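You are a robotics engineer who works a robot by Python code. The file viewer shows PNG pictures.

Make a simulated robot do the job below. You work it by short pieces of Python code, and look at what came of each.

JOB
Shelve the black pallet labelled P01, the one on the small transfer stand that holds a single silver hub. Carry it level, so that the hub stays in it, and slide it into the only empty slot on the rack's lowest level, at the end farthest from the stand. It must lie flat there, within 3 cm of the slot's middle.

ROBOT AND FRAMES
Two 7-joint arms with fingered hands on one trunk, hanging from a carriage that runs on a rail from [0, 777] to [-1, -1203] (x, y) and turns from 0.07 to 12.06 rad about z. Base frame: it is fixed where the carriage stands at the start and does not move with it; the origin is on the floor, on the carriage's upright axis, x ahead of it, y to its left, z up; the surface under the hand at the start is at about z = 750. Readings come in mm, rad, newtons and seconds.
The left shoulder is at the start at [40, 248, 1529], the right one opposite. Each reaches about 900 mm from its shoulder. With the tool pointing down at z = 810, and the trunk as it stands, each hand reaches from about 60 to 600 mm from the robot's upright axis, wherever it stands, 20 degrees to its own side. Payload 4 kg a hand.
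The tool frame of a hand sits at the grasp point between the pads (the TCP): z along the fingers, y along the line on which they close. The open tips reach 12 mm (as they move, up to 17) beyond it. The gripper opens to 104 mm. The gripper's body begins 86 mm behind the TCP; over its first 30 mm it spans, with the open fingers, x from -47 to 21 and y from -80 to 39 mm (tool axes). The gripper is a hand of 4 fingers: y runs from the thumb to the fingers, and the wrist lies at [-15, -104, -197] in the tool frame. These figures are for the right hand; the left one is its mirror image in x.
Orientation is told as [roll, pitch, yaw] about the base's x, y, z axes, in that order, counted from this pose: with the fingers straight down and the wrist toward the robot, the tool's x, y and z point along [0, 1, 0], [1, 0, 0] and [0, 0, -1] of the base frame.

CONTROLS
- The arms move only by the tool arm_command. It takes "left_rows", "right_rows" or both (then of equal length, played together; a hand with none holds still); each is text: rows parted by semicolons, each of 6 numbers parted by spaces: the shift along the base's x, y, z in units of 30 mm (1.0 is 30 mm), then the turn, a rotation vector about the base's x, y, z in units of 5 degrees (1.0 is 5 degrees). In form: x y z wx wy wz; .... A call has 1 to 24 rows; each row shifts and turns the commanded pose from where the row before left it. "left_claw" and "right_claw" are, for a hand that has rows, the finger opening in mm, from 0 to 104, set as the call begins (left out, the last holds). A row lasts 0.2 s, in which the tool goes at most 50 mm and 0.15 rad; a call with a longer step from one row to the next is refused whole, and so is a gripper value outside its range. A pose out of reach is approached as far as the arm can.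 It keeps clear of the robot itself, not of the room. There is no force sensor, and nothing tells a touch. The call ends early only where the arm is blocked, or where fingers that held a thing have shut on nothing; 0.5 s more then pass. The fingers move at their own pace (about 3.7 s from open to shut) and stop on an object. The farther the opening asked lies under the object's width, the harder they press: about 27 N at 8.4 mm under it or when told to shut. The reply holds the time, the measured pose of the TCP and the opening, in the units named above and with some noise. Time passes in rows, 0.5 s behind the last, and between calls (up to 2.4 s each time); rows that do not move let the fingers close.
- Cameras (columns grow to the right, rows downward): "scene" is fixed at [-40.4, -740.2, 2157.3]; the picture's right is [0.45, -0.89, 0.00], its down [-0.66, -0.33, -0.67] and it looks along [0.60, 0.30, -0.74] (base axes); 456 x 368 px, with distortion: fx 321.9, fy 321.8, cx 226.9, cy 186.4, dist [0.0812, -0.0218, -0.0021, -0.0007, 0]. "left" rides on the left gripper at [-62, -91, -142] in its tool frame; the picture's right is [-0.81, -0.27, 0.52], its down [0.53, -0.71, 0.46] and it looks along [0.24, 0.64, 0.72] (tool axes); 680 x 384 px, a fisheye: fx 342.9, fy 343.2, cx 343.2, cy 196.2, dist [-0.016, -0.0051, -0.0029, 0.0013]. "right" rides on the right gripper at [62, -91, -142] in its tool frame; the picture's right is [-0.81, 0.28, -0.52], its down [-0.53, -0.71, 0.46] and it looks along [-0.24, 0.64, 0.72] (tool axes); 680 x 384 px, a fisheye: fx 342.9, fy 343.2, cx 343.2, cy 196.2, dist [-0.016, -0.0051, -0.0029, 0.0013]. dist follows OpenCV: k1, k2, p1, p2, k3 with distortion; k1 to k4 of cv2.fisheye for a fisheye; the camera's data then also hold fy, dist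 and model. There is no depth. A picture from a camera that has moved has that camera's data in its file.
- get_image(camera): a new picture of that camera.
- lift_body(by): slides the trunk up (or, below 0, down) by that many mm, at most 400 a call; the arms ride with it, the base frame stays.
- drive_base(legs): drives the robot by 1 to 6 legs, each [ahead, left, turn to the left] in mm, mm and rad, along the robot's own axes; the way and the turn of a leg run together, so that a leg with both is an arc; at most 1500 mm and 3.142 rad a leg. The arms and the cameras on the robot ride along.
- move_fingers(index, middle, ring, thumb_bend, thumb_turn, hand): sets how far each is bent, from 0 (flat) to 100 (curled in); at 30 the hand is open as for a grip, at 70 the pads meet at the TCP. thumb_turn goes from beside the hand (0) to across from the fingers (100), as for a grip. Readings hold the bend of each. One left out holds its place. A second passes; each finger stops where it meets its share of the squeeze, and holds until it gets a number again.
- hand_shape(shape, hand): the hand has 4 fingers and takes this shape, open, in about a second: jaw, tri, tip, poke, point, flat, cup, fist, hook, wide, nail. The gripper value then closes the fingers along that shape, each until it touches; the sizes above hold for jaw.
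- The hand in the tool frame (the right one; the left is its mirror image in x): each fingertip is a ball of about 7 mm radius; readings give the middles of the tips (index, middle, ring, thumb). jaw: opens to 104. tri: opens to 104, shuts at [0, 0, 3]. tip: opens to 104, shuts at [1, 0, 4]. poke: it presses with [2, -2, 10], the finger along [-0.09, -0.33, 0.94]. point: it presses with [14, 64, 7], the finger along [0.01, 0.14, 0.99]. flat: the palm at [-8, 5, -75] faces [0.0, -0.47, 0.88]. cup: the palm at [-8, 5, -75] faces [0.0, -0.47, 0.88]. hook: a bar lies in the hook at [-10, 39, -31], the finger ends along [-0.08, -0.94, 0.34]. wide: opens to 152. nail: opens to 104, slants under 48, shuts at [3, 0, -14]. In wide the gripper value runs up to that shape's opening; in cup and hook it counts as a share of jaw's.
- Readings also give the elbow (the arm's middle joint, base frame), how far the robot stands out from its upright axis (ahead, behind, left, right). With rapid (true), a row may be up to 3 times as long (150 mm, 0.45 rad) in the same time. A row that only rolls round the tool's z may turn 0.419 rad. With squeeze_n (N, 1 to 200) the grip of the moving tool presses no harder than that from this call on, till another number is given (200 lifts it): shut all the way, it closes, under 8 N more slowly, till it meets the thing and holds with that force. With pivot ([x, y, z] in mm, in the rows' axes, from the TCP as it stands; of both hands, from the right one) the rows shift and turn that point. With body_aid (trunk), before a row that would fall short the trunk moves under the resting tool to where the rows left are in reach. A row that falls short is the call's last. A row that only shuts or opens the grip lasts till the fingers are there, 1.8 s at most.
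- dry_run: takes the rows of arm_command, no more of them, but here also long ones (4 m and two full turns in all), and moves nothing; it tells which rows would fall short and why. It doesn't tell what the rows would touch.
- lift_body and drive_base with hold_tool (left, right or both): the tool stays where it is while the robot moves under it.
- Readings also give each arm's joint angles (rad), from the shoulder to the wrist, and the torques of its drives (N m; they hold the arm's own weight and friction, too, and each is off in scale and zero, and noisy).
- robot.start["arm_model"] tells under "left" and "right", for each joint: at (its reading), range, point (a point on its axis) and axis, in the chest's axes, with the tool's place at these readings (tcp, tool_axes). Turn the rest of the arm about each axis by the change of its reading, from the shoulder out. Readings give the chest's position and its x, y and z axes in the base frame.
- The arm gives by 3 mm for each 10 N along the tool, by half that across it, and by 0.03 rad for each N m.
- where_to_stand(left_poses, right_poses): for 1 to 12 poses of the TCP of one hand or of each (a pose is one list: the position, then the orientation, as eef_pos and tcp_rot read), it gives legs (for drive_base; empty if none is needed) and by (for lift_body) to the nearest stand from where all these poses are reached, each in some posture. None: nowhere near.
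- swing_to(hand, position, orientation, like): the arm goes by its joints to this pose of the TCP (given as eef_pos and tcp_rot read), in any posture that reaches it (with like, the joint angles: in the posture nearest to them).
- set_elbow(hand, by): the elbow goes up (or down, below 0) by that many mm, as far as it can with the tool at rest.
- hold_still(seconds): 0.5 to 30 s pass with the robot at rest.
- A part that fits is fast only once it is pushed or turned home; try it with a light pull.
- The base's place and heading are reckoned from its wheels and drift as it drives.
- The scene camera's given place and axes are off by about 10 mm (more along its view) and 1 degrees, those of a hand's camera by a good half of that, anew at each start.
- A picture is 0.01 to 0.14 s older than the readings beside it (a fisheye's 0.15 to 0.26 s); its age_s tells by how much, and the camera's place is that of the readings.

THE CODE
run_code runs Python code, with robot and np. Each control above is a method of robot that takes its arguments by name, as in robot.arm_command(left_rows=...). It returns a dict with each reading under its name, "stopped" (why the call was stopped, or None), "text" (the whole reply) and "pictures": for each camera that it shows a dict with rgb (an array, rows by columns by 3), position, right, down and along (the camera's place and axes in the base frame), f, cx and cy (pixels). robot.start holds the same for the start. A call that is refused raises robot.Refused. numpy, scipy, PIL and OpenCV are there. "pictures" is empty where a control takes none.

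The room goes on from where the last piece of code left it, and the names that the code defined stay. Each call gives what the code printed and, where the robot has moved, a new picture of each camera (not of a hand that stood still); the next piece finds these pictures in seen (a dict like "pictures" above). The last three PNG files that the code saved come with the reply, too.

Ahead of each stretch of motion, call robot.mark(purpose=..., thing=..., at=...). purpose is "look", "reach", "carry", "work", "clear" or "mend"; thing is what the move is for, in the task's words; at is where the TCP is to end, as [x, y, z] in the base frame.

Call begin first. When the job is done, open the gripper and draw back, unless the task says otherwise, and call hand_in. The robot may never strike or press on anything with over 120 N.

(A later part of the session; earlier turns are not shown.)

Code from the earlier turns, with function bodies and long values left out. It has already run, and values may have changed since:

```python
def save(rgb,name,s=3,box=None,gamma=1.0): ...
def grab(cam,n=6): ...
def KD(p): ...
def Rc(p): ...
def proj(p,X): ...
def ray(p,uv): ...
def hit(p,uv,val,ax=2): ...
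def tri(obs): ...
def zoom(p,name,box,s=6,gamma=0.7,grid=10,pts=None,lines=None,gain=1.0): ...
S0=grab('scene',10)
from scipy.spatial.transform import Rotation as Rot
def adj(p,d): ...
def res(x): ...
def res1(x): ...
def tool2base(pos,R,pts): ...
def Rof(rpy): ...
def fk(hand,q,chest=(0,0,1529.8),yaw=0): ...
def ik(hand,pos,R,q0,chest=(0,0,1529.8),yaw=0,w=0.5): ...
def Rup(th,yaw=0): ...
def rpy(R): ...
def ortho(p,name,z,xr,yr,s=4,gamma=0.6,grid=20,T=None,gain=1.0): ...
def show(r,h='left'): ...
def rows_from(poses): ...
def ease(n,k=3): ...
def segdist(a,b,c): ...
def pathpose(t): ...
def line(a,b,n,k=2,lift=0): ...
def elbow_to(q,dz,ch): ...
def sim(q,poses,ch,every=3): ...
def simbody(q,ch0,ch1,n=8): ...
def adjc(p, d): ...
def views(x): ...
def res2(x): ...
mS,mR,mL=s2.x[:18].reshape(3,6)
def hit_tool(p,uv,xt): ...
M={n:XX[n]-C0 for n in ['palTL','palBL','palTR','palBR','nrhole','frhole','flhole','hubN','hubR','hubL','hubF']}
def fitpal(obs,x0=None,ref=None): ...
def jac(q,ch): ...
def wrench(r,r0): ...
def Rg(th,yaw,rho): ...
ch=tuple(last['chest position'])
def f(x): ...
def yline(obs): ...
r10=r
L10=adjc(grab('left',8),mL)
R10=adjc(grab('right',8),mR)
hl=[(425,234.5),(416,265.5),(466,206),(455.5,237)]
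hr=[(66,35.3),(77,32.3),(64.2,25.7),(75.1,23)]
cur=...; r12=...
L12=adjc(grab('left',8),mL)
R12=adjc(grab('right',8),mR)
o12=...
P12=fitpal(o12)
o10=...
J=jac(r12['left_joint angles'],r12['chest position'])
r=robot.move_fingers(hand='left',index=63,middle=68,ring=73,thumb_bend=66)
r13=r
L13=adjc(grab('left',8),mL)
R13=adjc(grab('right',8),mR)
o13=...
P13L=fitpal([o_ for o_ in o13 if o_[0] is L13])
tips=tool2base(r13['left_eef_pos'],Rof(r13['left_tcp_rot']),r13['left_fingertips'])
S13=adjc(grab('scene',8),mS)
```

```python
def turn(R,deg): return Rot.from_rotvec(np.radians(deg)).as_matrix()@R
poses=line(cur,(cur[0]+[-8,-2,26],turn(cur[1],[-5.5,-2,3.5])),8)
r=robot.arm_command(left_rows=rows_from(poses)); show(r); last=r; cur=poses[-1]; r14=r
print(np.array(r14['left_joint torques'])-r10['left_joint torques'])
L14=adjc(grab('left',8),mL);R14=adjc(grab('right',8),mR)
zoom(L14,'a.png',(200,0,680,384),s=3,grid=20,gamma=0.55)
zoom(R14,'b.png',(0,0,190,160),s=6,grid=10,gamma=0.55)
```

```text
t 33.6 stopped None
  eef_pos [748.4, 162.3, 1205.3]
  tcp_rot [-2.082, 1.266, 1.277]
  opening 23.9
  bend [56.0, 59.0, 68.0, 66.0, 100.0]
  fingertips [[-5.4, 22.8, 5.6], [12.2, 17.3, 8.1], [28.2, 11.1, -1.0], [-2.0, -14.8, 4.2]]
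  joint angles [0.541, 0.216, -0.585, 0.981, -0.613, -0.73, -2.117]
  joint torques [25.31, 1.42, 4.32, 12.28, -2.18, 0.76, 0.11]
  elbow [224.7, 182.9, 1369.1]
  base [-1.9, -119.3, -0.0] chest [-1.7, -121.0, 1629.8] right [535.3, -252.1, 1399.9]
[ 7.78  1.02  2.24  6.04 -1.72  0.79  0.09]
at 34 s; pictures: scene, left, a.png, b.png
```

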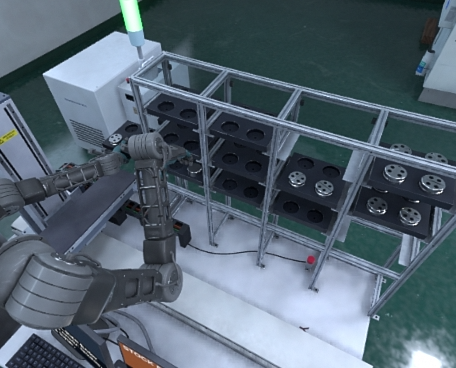

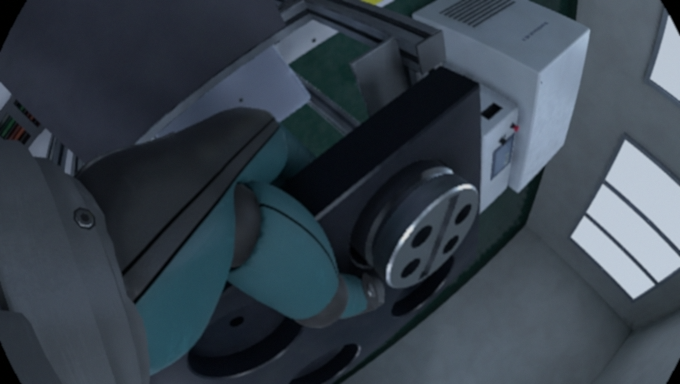

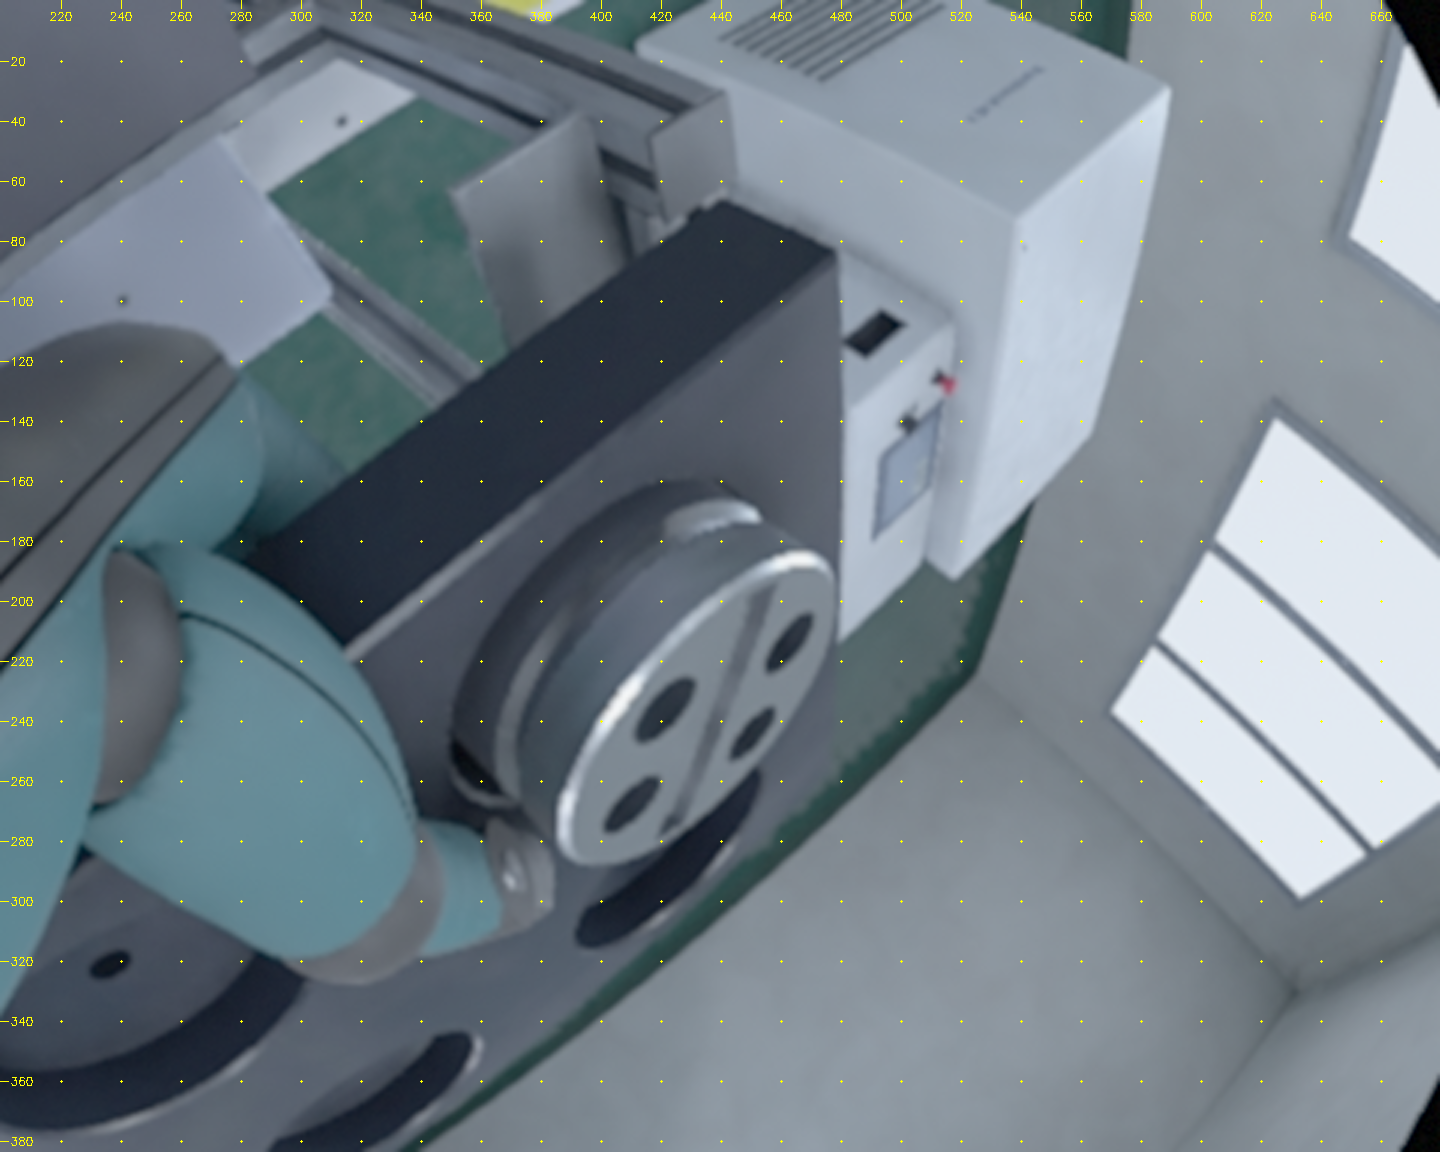

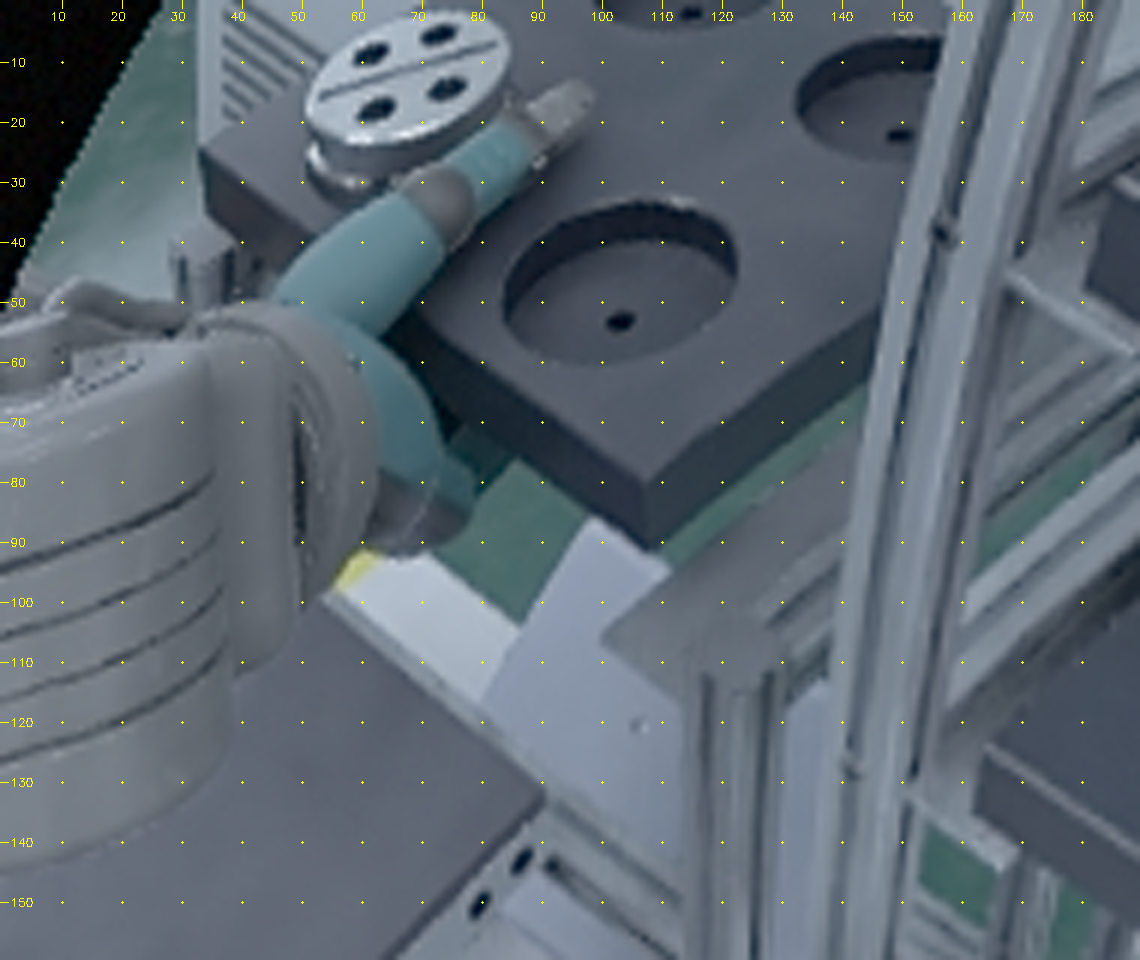

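```python
o14=[(R14,'palTL',(32.8,24.3)),(R14,'palBL',(34,35)),(R14,'palTR',(107.3,80)),(R14,'palBR',(107.7,91.8)),(R14,'nrhole',(103.2,53.1)),(R14,'flhole',(115,2)),(R14,'frhole',(149.6,22.1)),(L14,'palTL',(479,84)),(L14,'palBL',(440.5,66)),(L14,'nrhole',(236.5,321)),
(R14,'hubN',(62.4,17.8)),(R14,'hubR',(74.2,14.6)),(R14,'hubL',(61.5,8.6)),(R14,'hubF',(72.9,5.4)),(L14,'hubN',(421.7,236.3)),(L14,'hubR',(410.3,267.7)),(L14,'hubL',(462.7,214)),(L14,'hubF',(450.5,244))]
P14=fitpal(o14); fitpal([o_ for o_ in o14 if o_[0] is R14]); P14L=fitpal([o_ for o_ in o14 if o_[0] is L14])
Sb=adjc(S0,mS)
print('slot rails',hit(Sb,(344,241.5),688,0),hit(Sb,(398,263),688,0),hit(Sb,(320.5,232.5),688,0))
print('slot rails z',hit(Sb,(344,241.5),1170),hit(Sb,(398,263),1170))
print('slot up',hit(Sb,(356,216.5),688,0),hit(Sb,(416,238.5),688,0))
print('feet',[hit(Sb,uv,749.3).round(1) for uv in [(216,244.7),(263,265.8),(316.3,290),(376,316.7),(383.3,280.3)]])
w=(np.array([530,135,1212.]),cur[1])
sim(np.array(last['left_joint angles']),line(cur,w,12),ch,3)
```

```text
centre [ 775.   149.  1189.8] rot deg [-2.1 -3.  -1.1] res 4.6
 bottom corners NL NR FL FR [[689.0, 253.0, 1182.0], [685.0, 49.0, 1189.0], [865.0, 249.0, 1191.0], [861.0, 45.0, 1198.0]]
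centre [ 771.   142.4 1194.3] rot deg [-3.1 -3.  -1.6] res 1.2
 bottom corners NL NR FL FR [[686.0, 247.0, 1184.0], [680.0, 43.0, 1195.0], [862.0, 242.0, 1193.0], [856.0, 38.0, 1204.0]]
centre [ 772.   147.6 1193.4] rot deg [-4.2 -2.7 -3.2] res 1.0
 bottom corners NL NR FL FR [[690.0, 254.0, 1182.0], [678.0, 51.0, 1196.0], [866.0, 244.0, 1190.0], [854.0, 41.0, 1205.0]]
slot rails [ 688.    -828.286 1167.51 ] [  688.    -1003.33   1163.644] [ 688.    -745.702 1167.339]
slot rails z [ 686.138 -828.074 1170.   ] [  683.266 -1001.66   1170.   ]
slot up [ 688.    -827.562 1313.485] [  688.    -1000.14   1309.619]
feet [array([ 695.2, -301.9,  749.3]), array([ 693.8, -556. ,  749.3]), array([ 692.3, -812.9,  749.3]), array([  693.5, -1064.4,   749.3]), array([  875.6, -1066.1,   749.3])]
   [ 748.  163. 1206.] [ 0.54  0.22 -0.58  0.98 -0.61 -0.73 -2.12] 0.0 [ 226.  180. 1367.] mast 101.0
   [ 704.  157. 1207.] [ 0.4   0.28 -0.58  1.22 -0.6  -0.82 -2.14] 0.0 [ 186.  200. 1348.] mast 95.0
   [ 639.  149. 1209.] [ 0.22  0.36 -0.58  1.49 -0.62 -0.93 -2.14] 0.0 [ 131.  223. 1332.] mast 103.0
   [ 574.  141. 1211.] [ 0.05  0.42 -0.58  1.7  -0.67 -1.01 -2.11] 0.0 [  80.  241. 1327.] mast 126.0
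   [ 530.  135. 1212.] [-0.06  0.45 -0.59  1.82 -0.72 -1.05 -2.08] 0.0 [  46.  252. 1329.] mast 146.0
at 34 s; pictures: none, as the robot has not moved
```

```python
R_end=turn(cur[1],[2.4,2.7,1.5]); rvv=Rot.from_matrix(R_end@cur[1].T).as_rotvec()
sm=lambda t:(lambda u:u*u*(3-2*u))(np.clip(t,0,1))
poses=[(cur[0]+np.array([-220*t,-26*t*t,4*sm(3*t)]),Rot.from_rotvec(rvv*sm(2*t)).as_matrix()@cur[1]) for t in ease(16,4)]
r=robot.arm_command(left_rows=rows_from(poses)); show(r); last=r; cur=poses[-1]; r15=r
L15=adjc(grab('left',8),mL);R15=adjc(grab('right',8),mR);S15=adjc(grab('scene',8),mS)
zoom(L15,'a.png',(140,0,620,384),s=3,grid=20,gamma=0.55)
zoom(R15,'b.png',(0,20,190,180),s=6,grid=10,gamma=0.55)
zoom(S15,'c.png',(30,110,170,220),s=8)
```

```text
t 37.6 stopped None
  eef_pos [527.5, 137.1, 1208.9]
  tcp_rot [-1.911, 1.233, 1.467]
  opening 23.9
  bend [55.0, 59.0, 68.0, 66.0, 100.0]
  fingertips [[-5.2, 24.1, 5.5], [11.8, 18.3, 7.8], [28.2, 11.1, -1.0], [-2.0, -14.8, 4.2]]
  joint angles [-0.054, 0.422, -0.585, 1.82, -0.712, -1.114, -2.155]
  joint torques [12.77, 1.79, 4.9, 12.39, -3.16, 0.85, 0.22]
  elbow [48.3, 247.9, 1328.3]
  base [-1.9, -119.3, -0.0] chest [-1.5, -121.0, 1629.3] right [535.6, -252.1, 1400.1]
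at 38 s; pictures: scene, left, a.png, b.png, c.png
```

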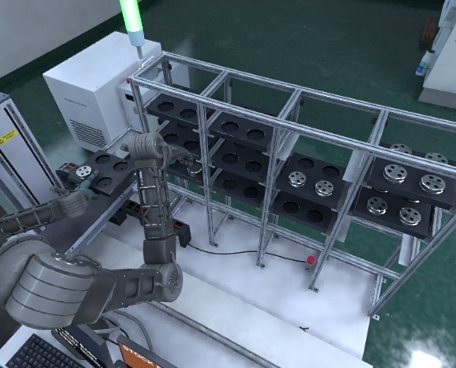

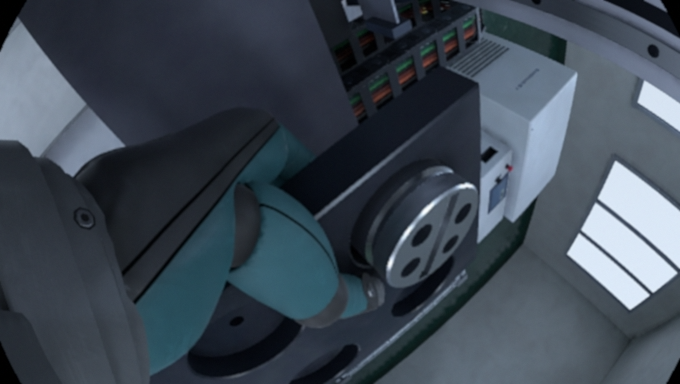

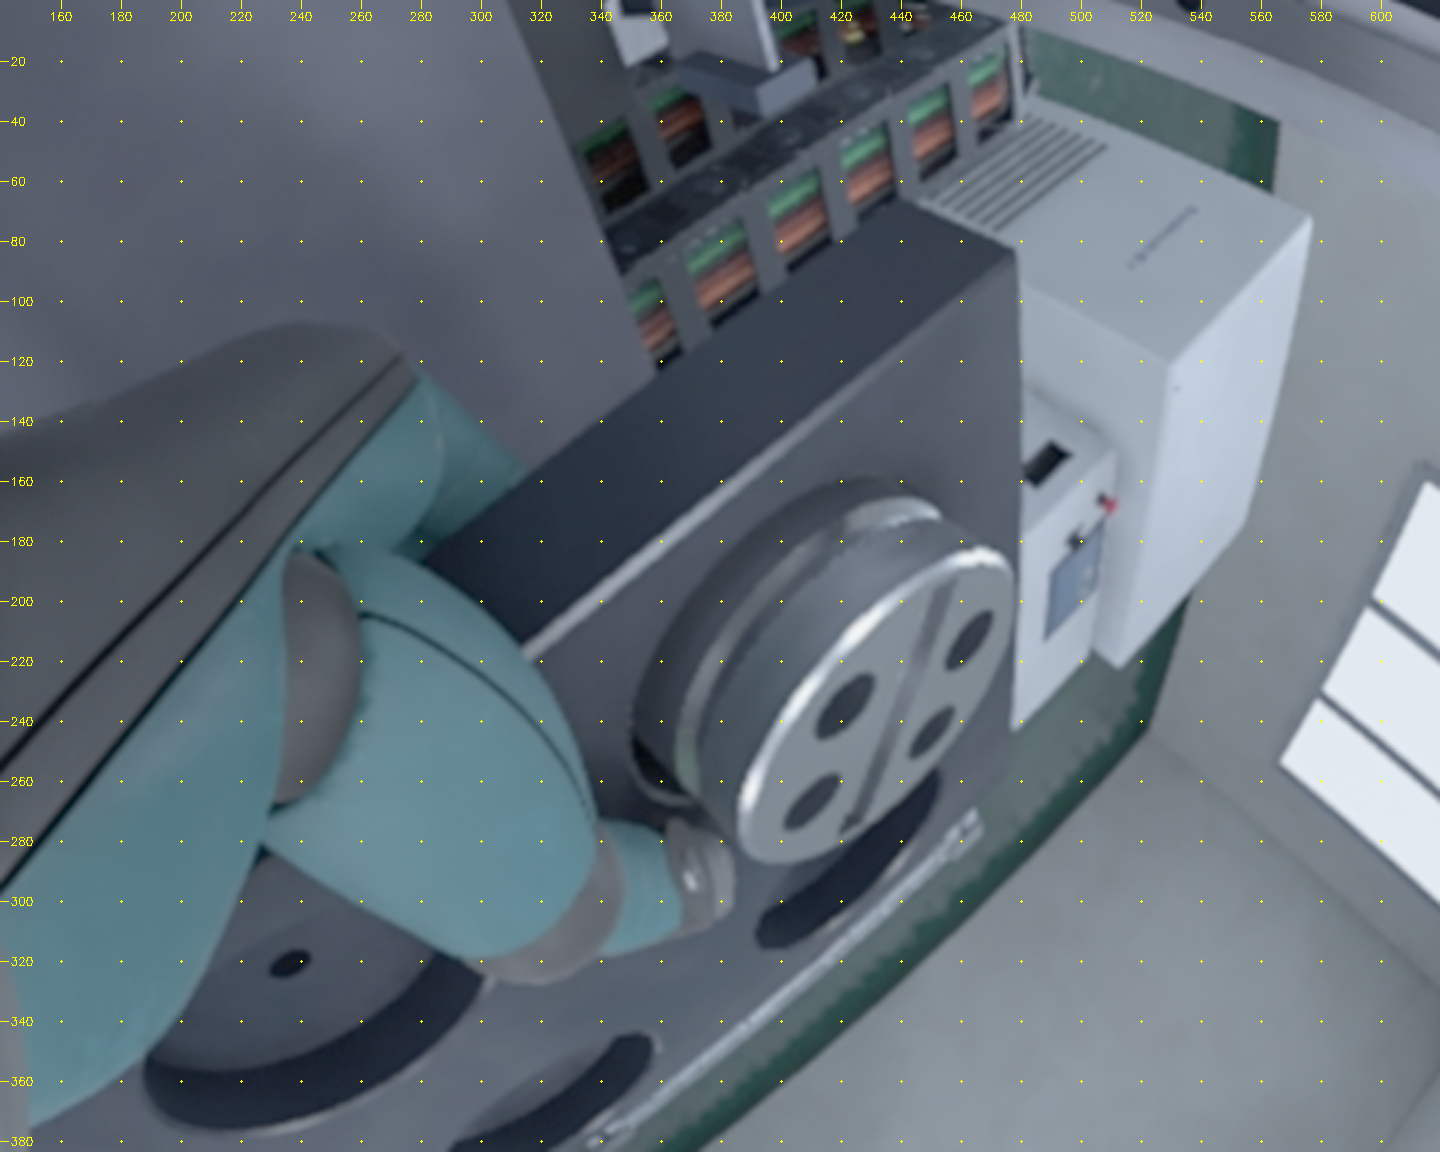

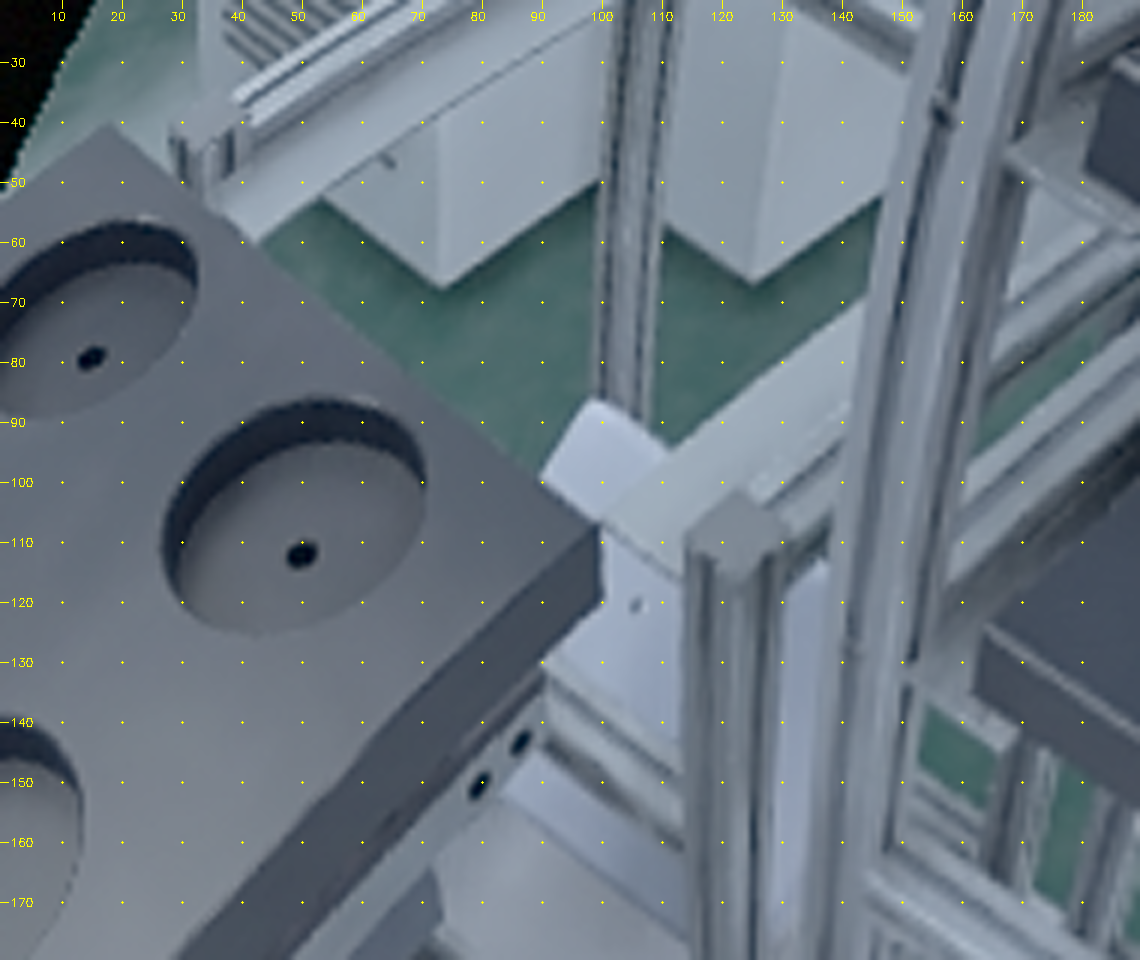

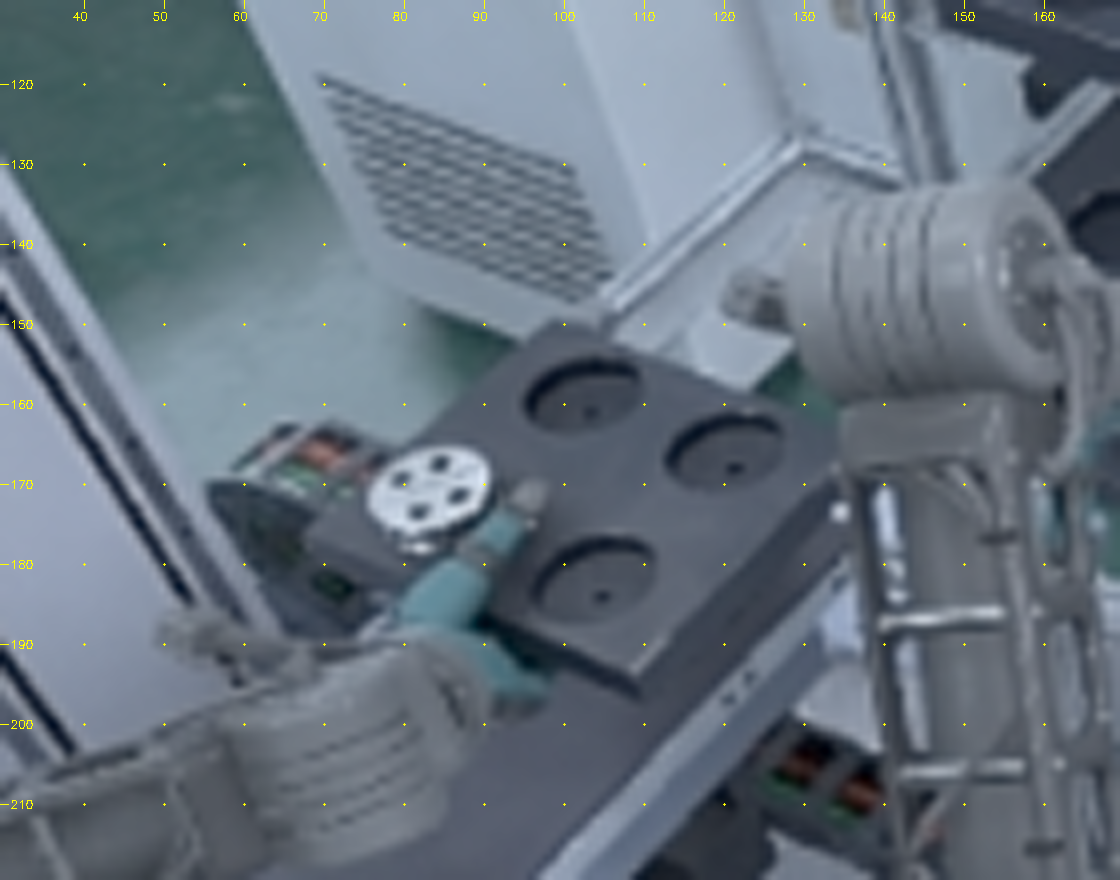

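```python
M['farTR']=np.array([88,-102,21.3]);M['farBR']=np.array([88,-102,0]);M['farTL']=np.array([88,102,21.3])
o15=[(R15,'flhole',(15,79.3)),(R15,'frhole',(50,112.2)),(R15,'farTR',(99.5,107)),(R15,'farBR',(100.5,119)),(R15,'farTL',(17.5,40)),
(S15,'flhole',(103.3,161)),(S15,'frhole',(121.3,168)),(S15,'nrhole',(104.7,184)),(S15,'palTR',(108.5,194)),(S15,'hubN',(81.8,173.4)),(S15,'hubR',(86.8,171.5)),(S15,'hubL',(79.6,169.5)),(S15,'hubF',(84.5,167.5)),
(L15,'palTL',(478.5,83.5)),(L15,'palBL',(440,66)),(L15,'nrhole',(236.3,320.7)),(L15,'hubN',(421.5,235)),(L15,'hubR',(410.3,267)),(L15,'hubL',(462.7,213)),(L15,'hubF',(450.3,243.5))]
P15=fitpal(o15,[552,120,1195]); fitpal([o_ for o_ in o15 if o_[0] is not L15],[552,120,1195])
far=max((P15[0]+P15[1]@[88,b,0])[0] for b in(102,-102)); print('far edge',far)
if far<660:
    r=robot.drive_base(legs=[[0,-700,0]]); show(r); last=r; r16=r
    L16=adjc(grab('left',8),mL);R16=adjc(grab('right',8),mR);S16=adjc(grab('scene',8),mS)
    zoom(L16,'a.png',(140,0,620,384),s=3,grid=20,gamma=0.55)
    zoom(R16,'b.png',(0,0,440,300),s=3,grid=20,gamma=0.55)
    zoom(S16,'c.png',(0,0,456,368),s=3,grid=0)
```

```text
centre [ 554.6  124.1 1191.6] rot deg [ 0.  -0.2 -0.2] res 4.3
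 bottom corners NL NR FL FR [[467.0, 226.0, 1191.0], [466.0, 22.0, 1191.0], [643.0, 226.0, 1192.0], [642.0, 22.0, 1192.0]]
centre [ 549.7  114.6 1200. ] rot deg [-1.1 -1.2 -0.4] res 1.8
 bottom corners NL NR FL FR [[462.0, 217.0, 1196.0], [461.0, 13.0, 1200.0], [638.0, 216.0, 1200.0], [637.0, 12.0, 1204.0]]
far edge 642.9626653522454
t 41.6 stopped None
  eef_pos [529.2, -578.6, 1208.8]
  tcp_rot [-1.91, 1.235, 1.46]
  opening 23.9
  bend [55.0, 59.0, 68.0, 66.0, 100.0]
  fingertips [[-5.2, 24.1, 5.5], [11.8, 18.3, 7.8], [28.2, 11.1, -1.0], [-2.0, -14.8, 4.2]]
  joint angles [-0.056, 0.422, -0.585, 1.819, -0.714, -1.114, -2.154]
  joint torques [13.66, 1.93, 5.04, 12.85, -3.03, 0.84, 0.15]
  elbow [51.2, -468.8, 1324.4]
  base [1.4, -830.1, -0.005] chest [-0.0, -832.4, 1628.4] right [534.4, -967.6, 1399.5]
at 42 s; pictures: scene, right, left, a.png, b.png, c.png
```

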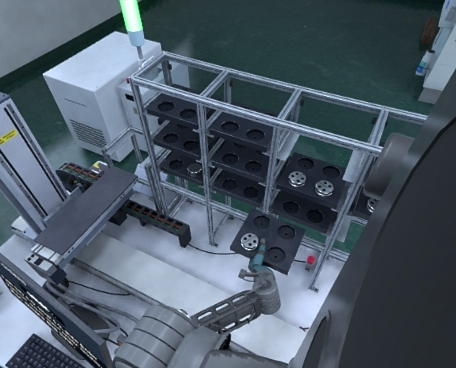

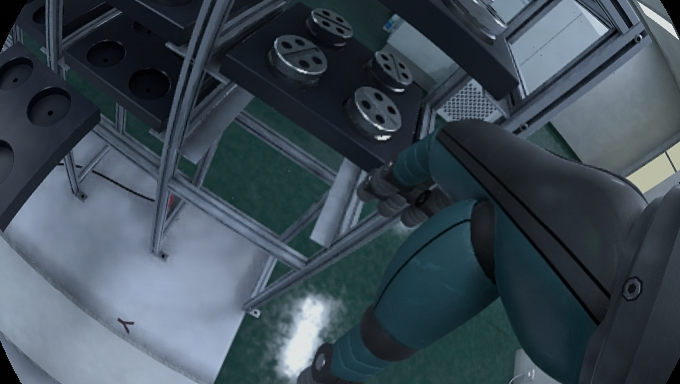

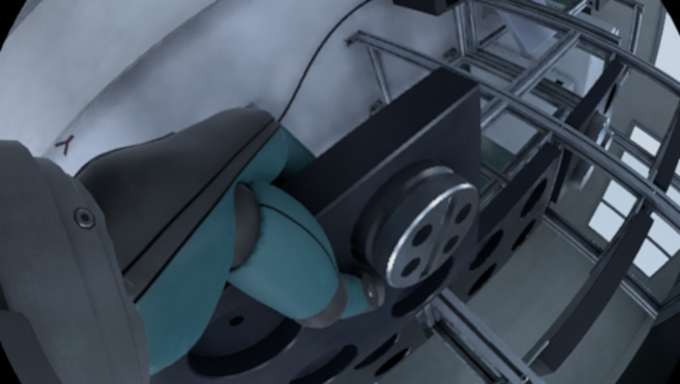

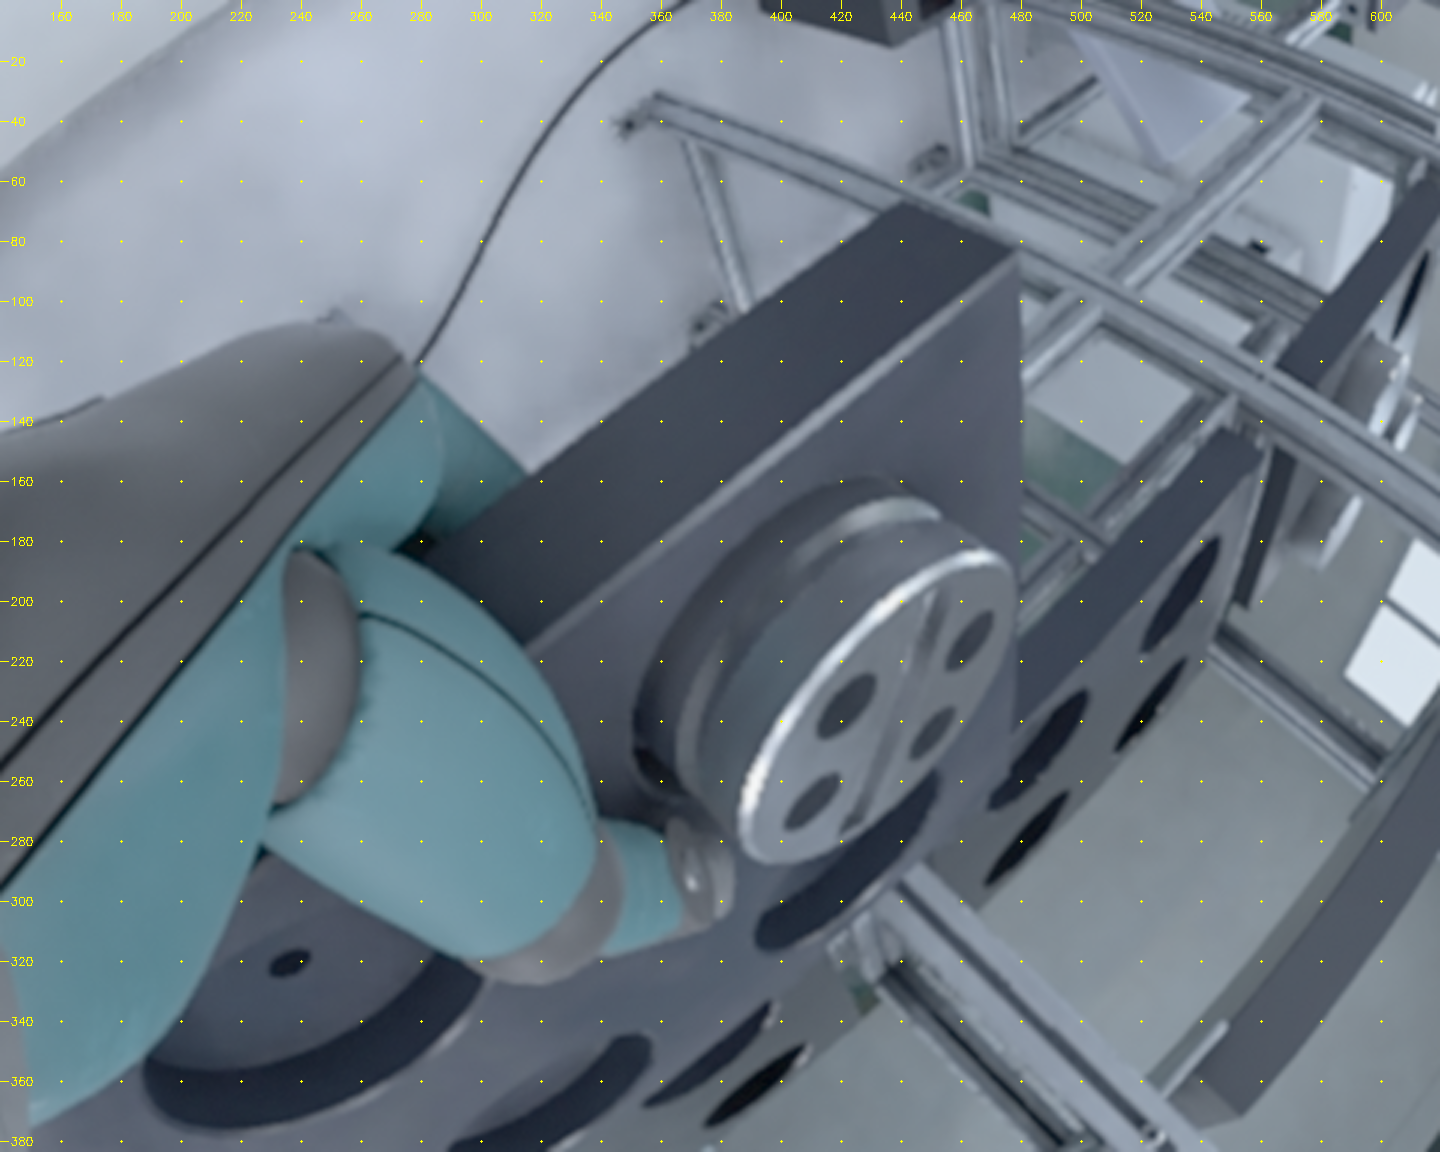

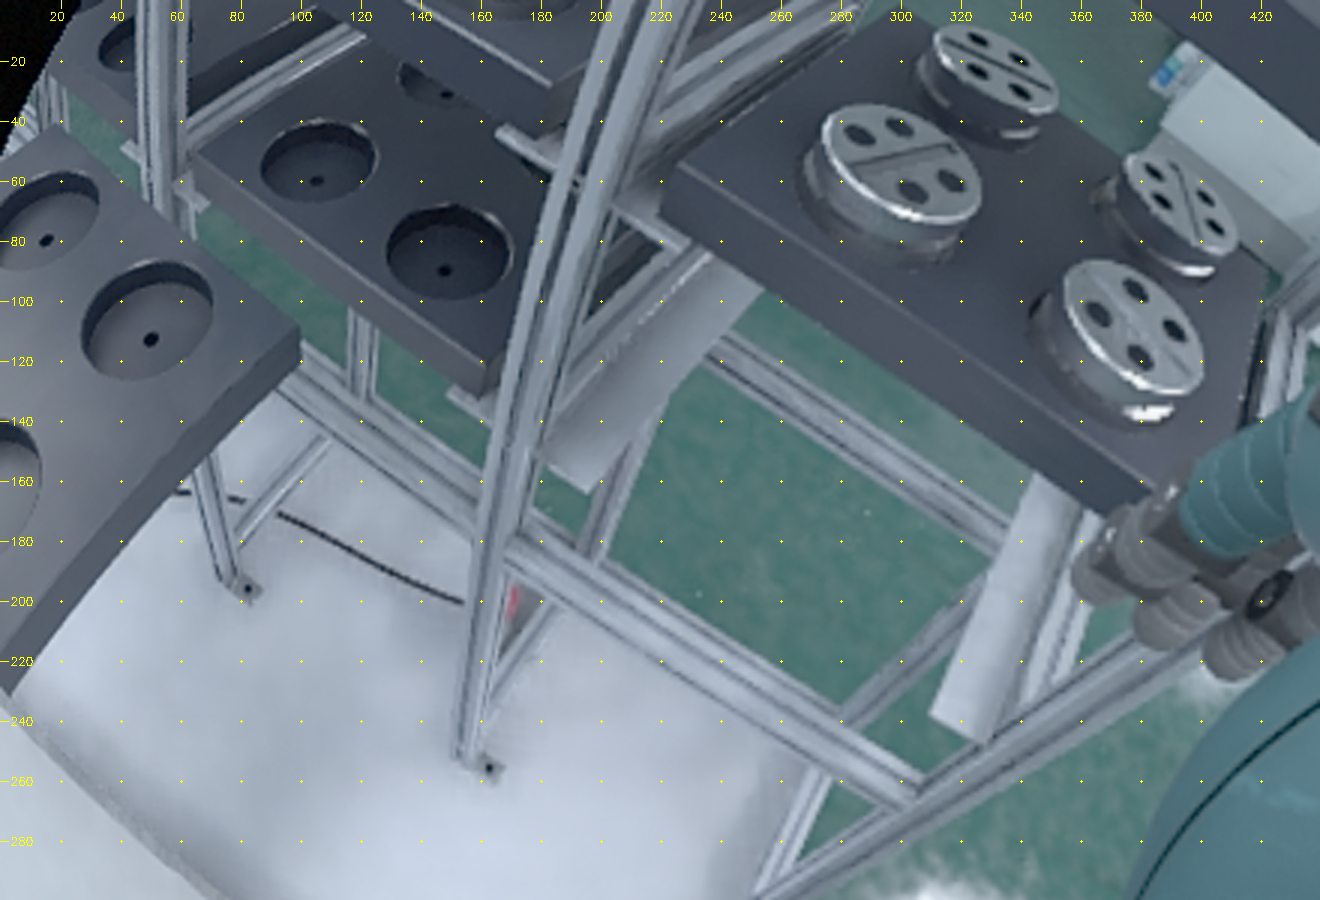

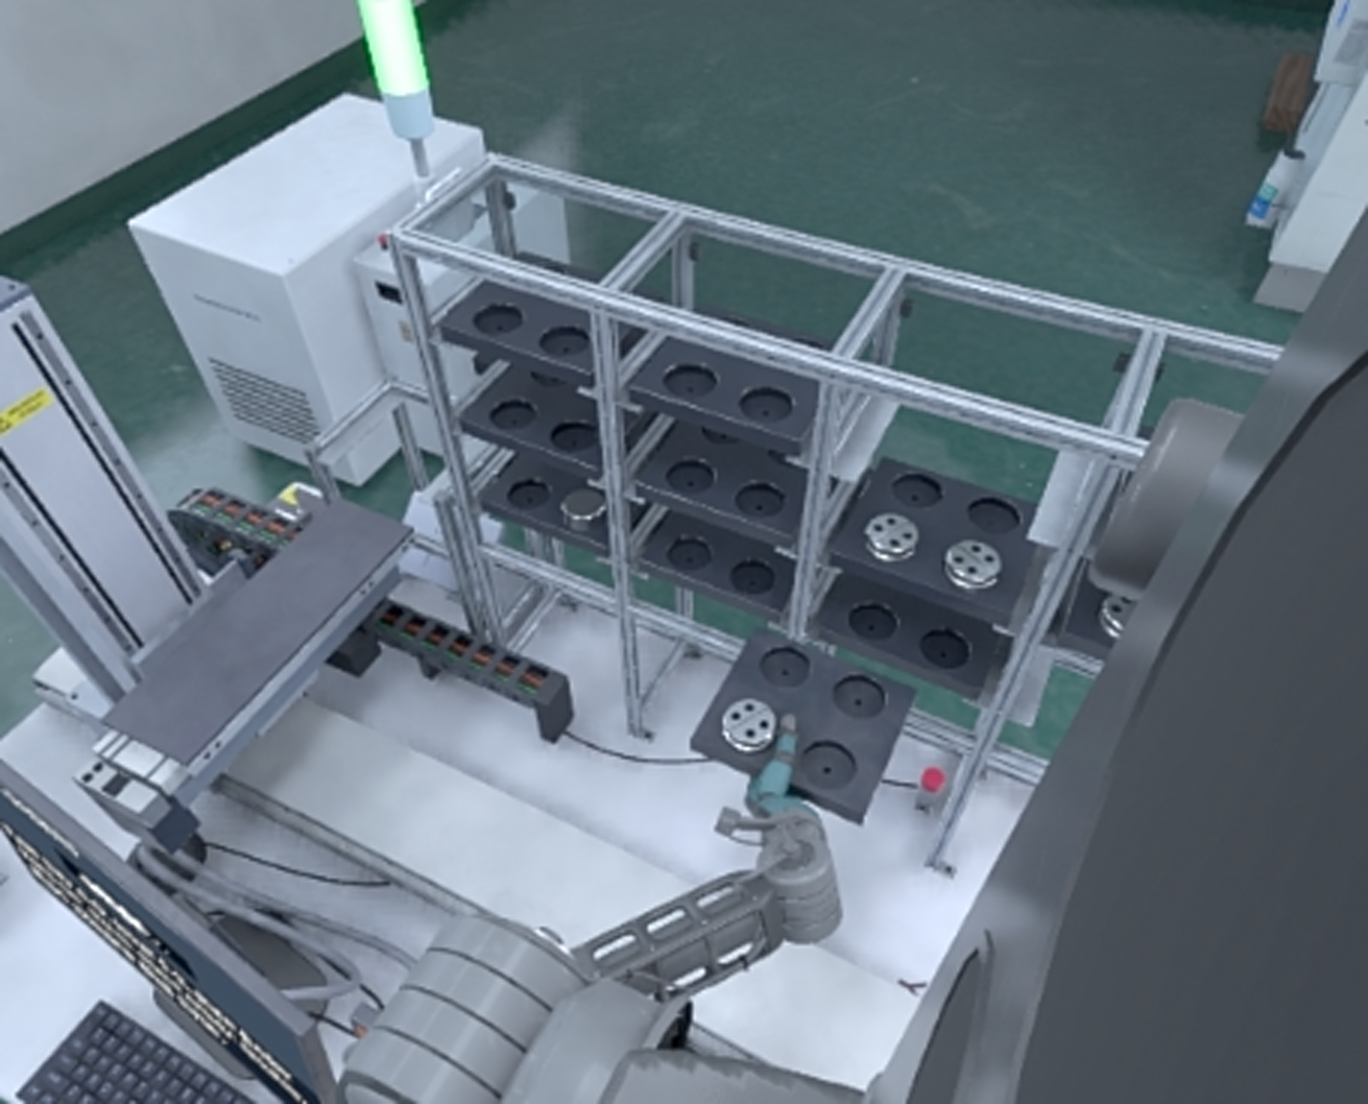

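```python
zoom(R16,'a.png',(130,30,290,200),s=7,grid=10,gamma=0.55)
zoom(R16,'b.png',(240,140,410,325),s=7,grid=10,gamma=0.55)
zoom(S16,'c.png',(220,190,350,300),s=9,grid=10,gamma=0.6)
```

```text
at 42 s; pictures: a.png, b.png, c.png
```

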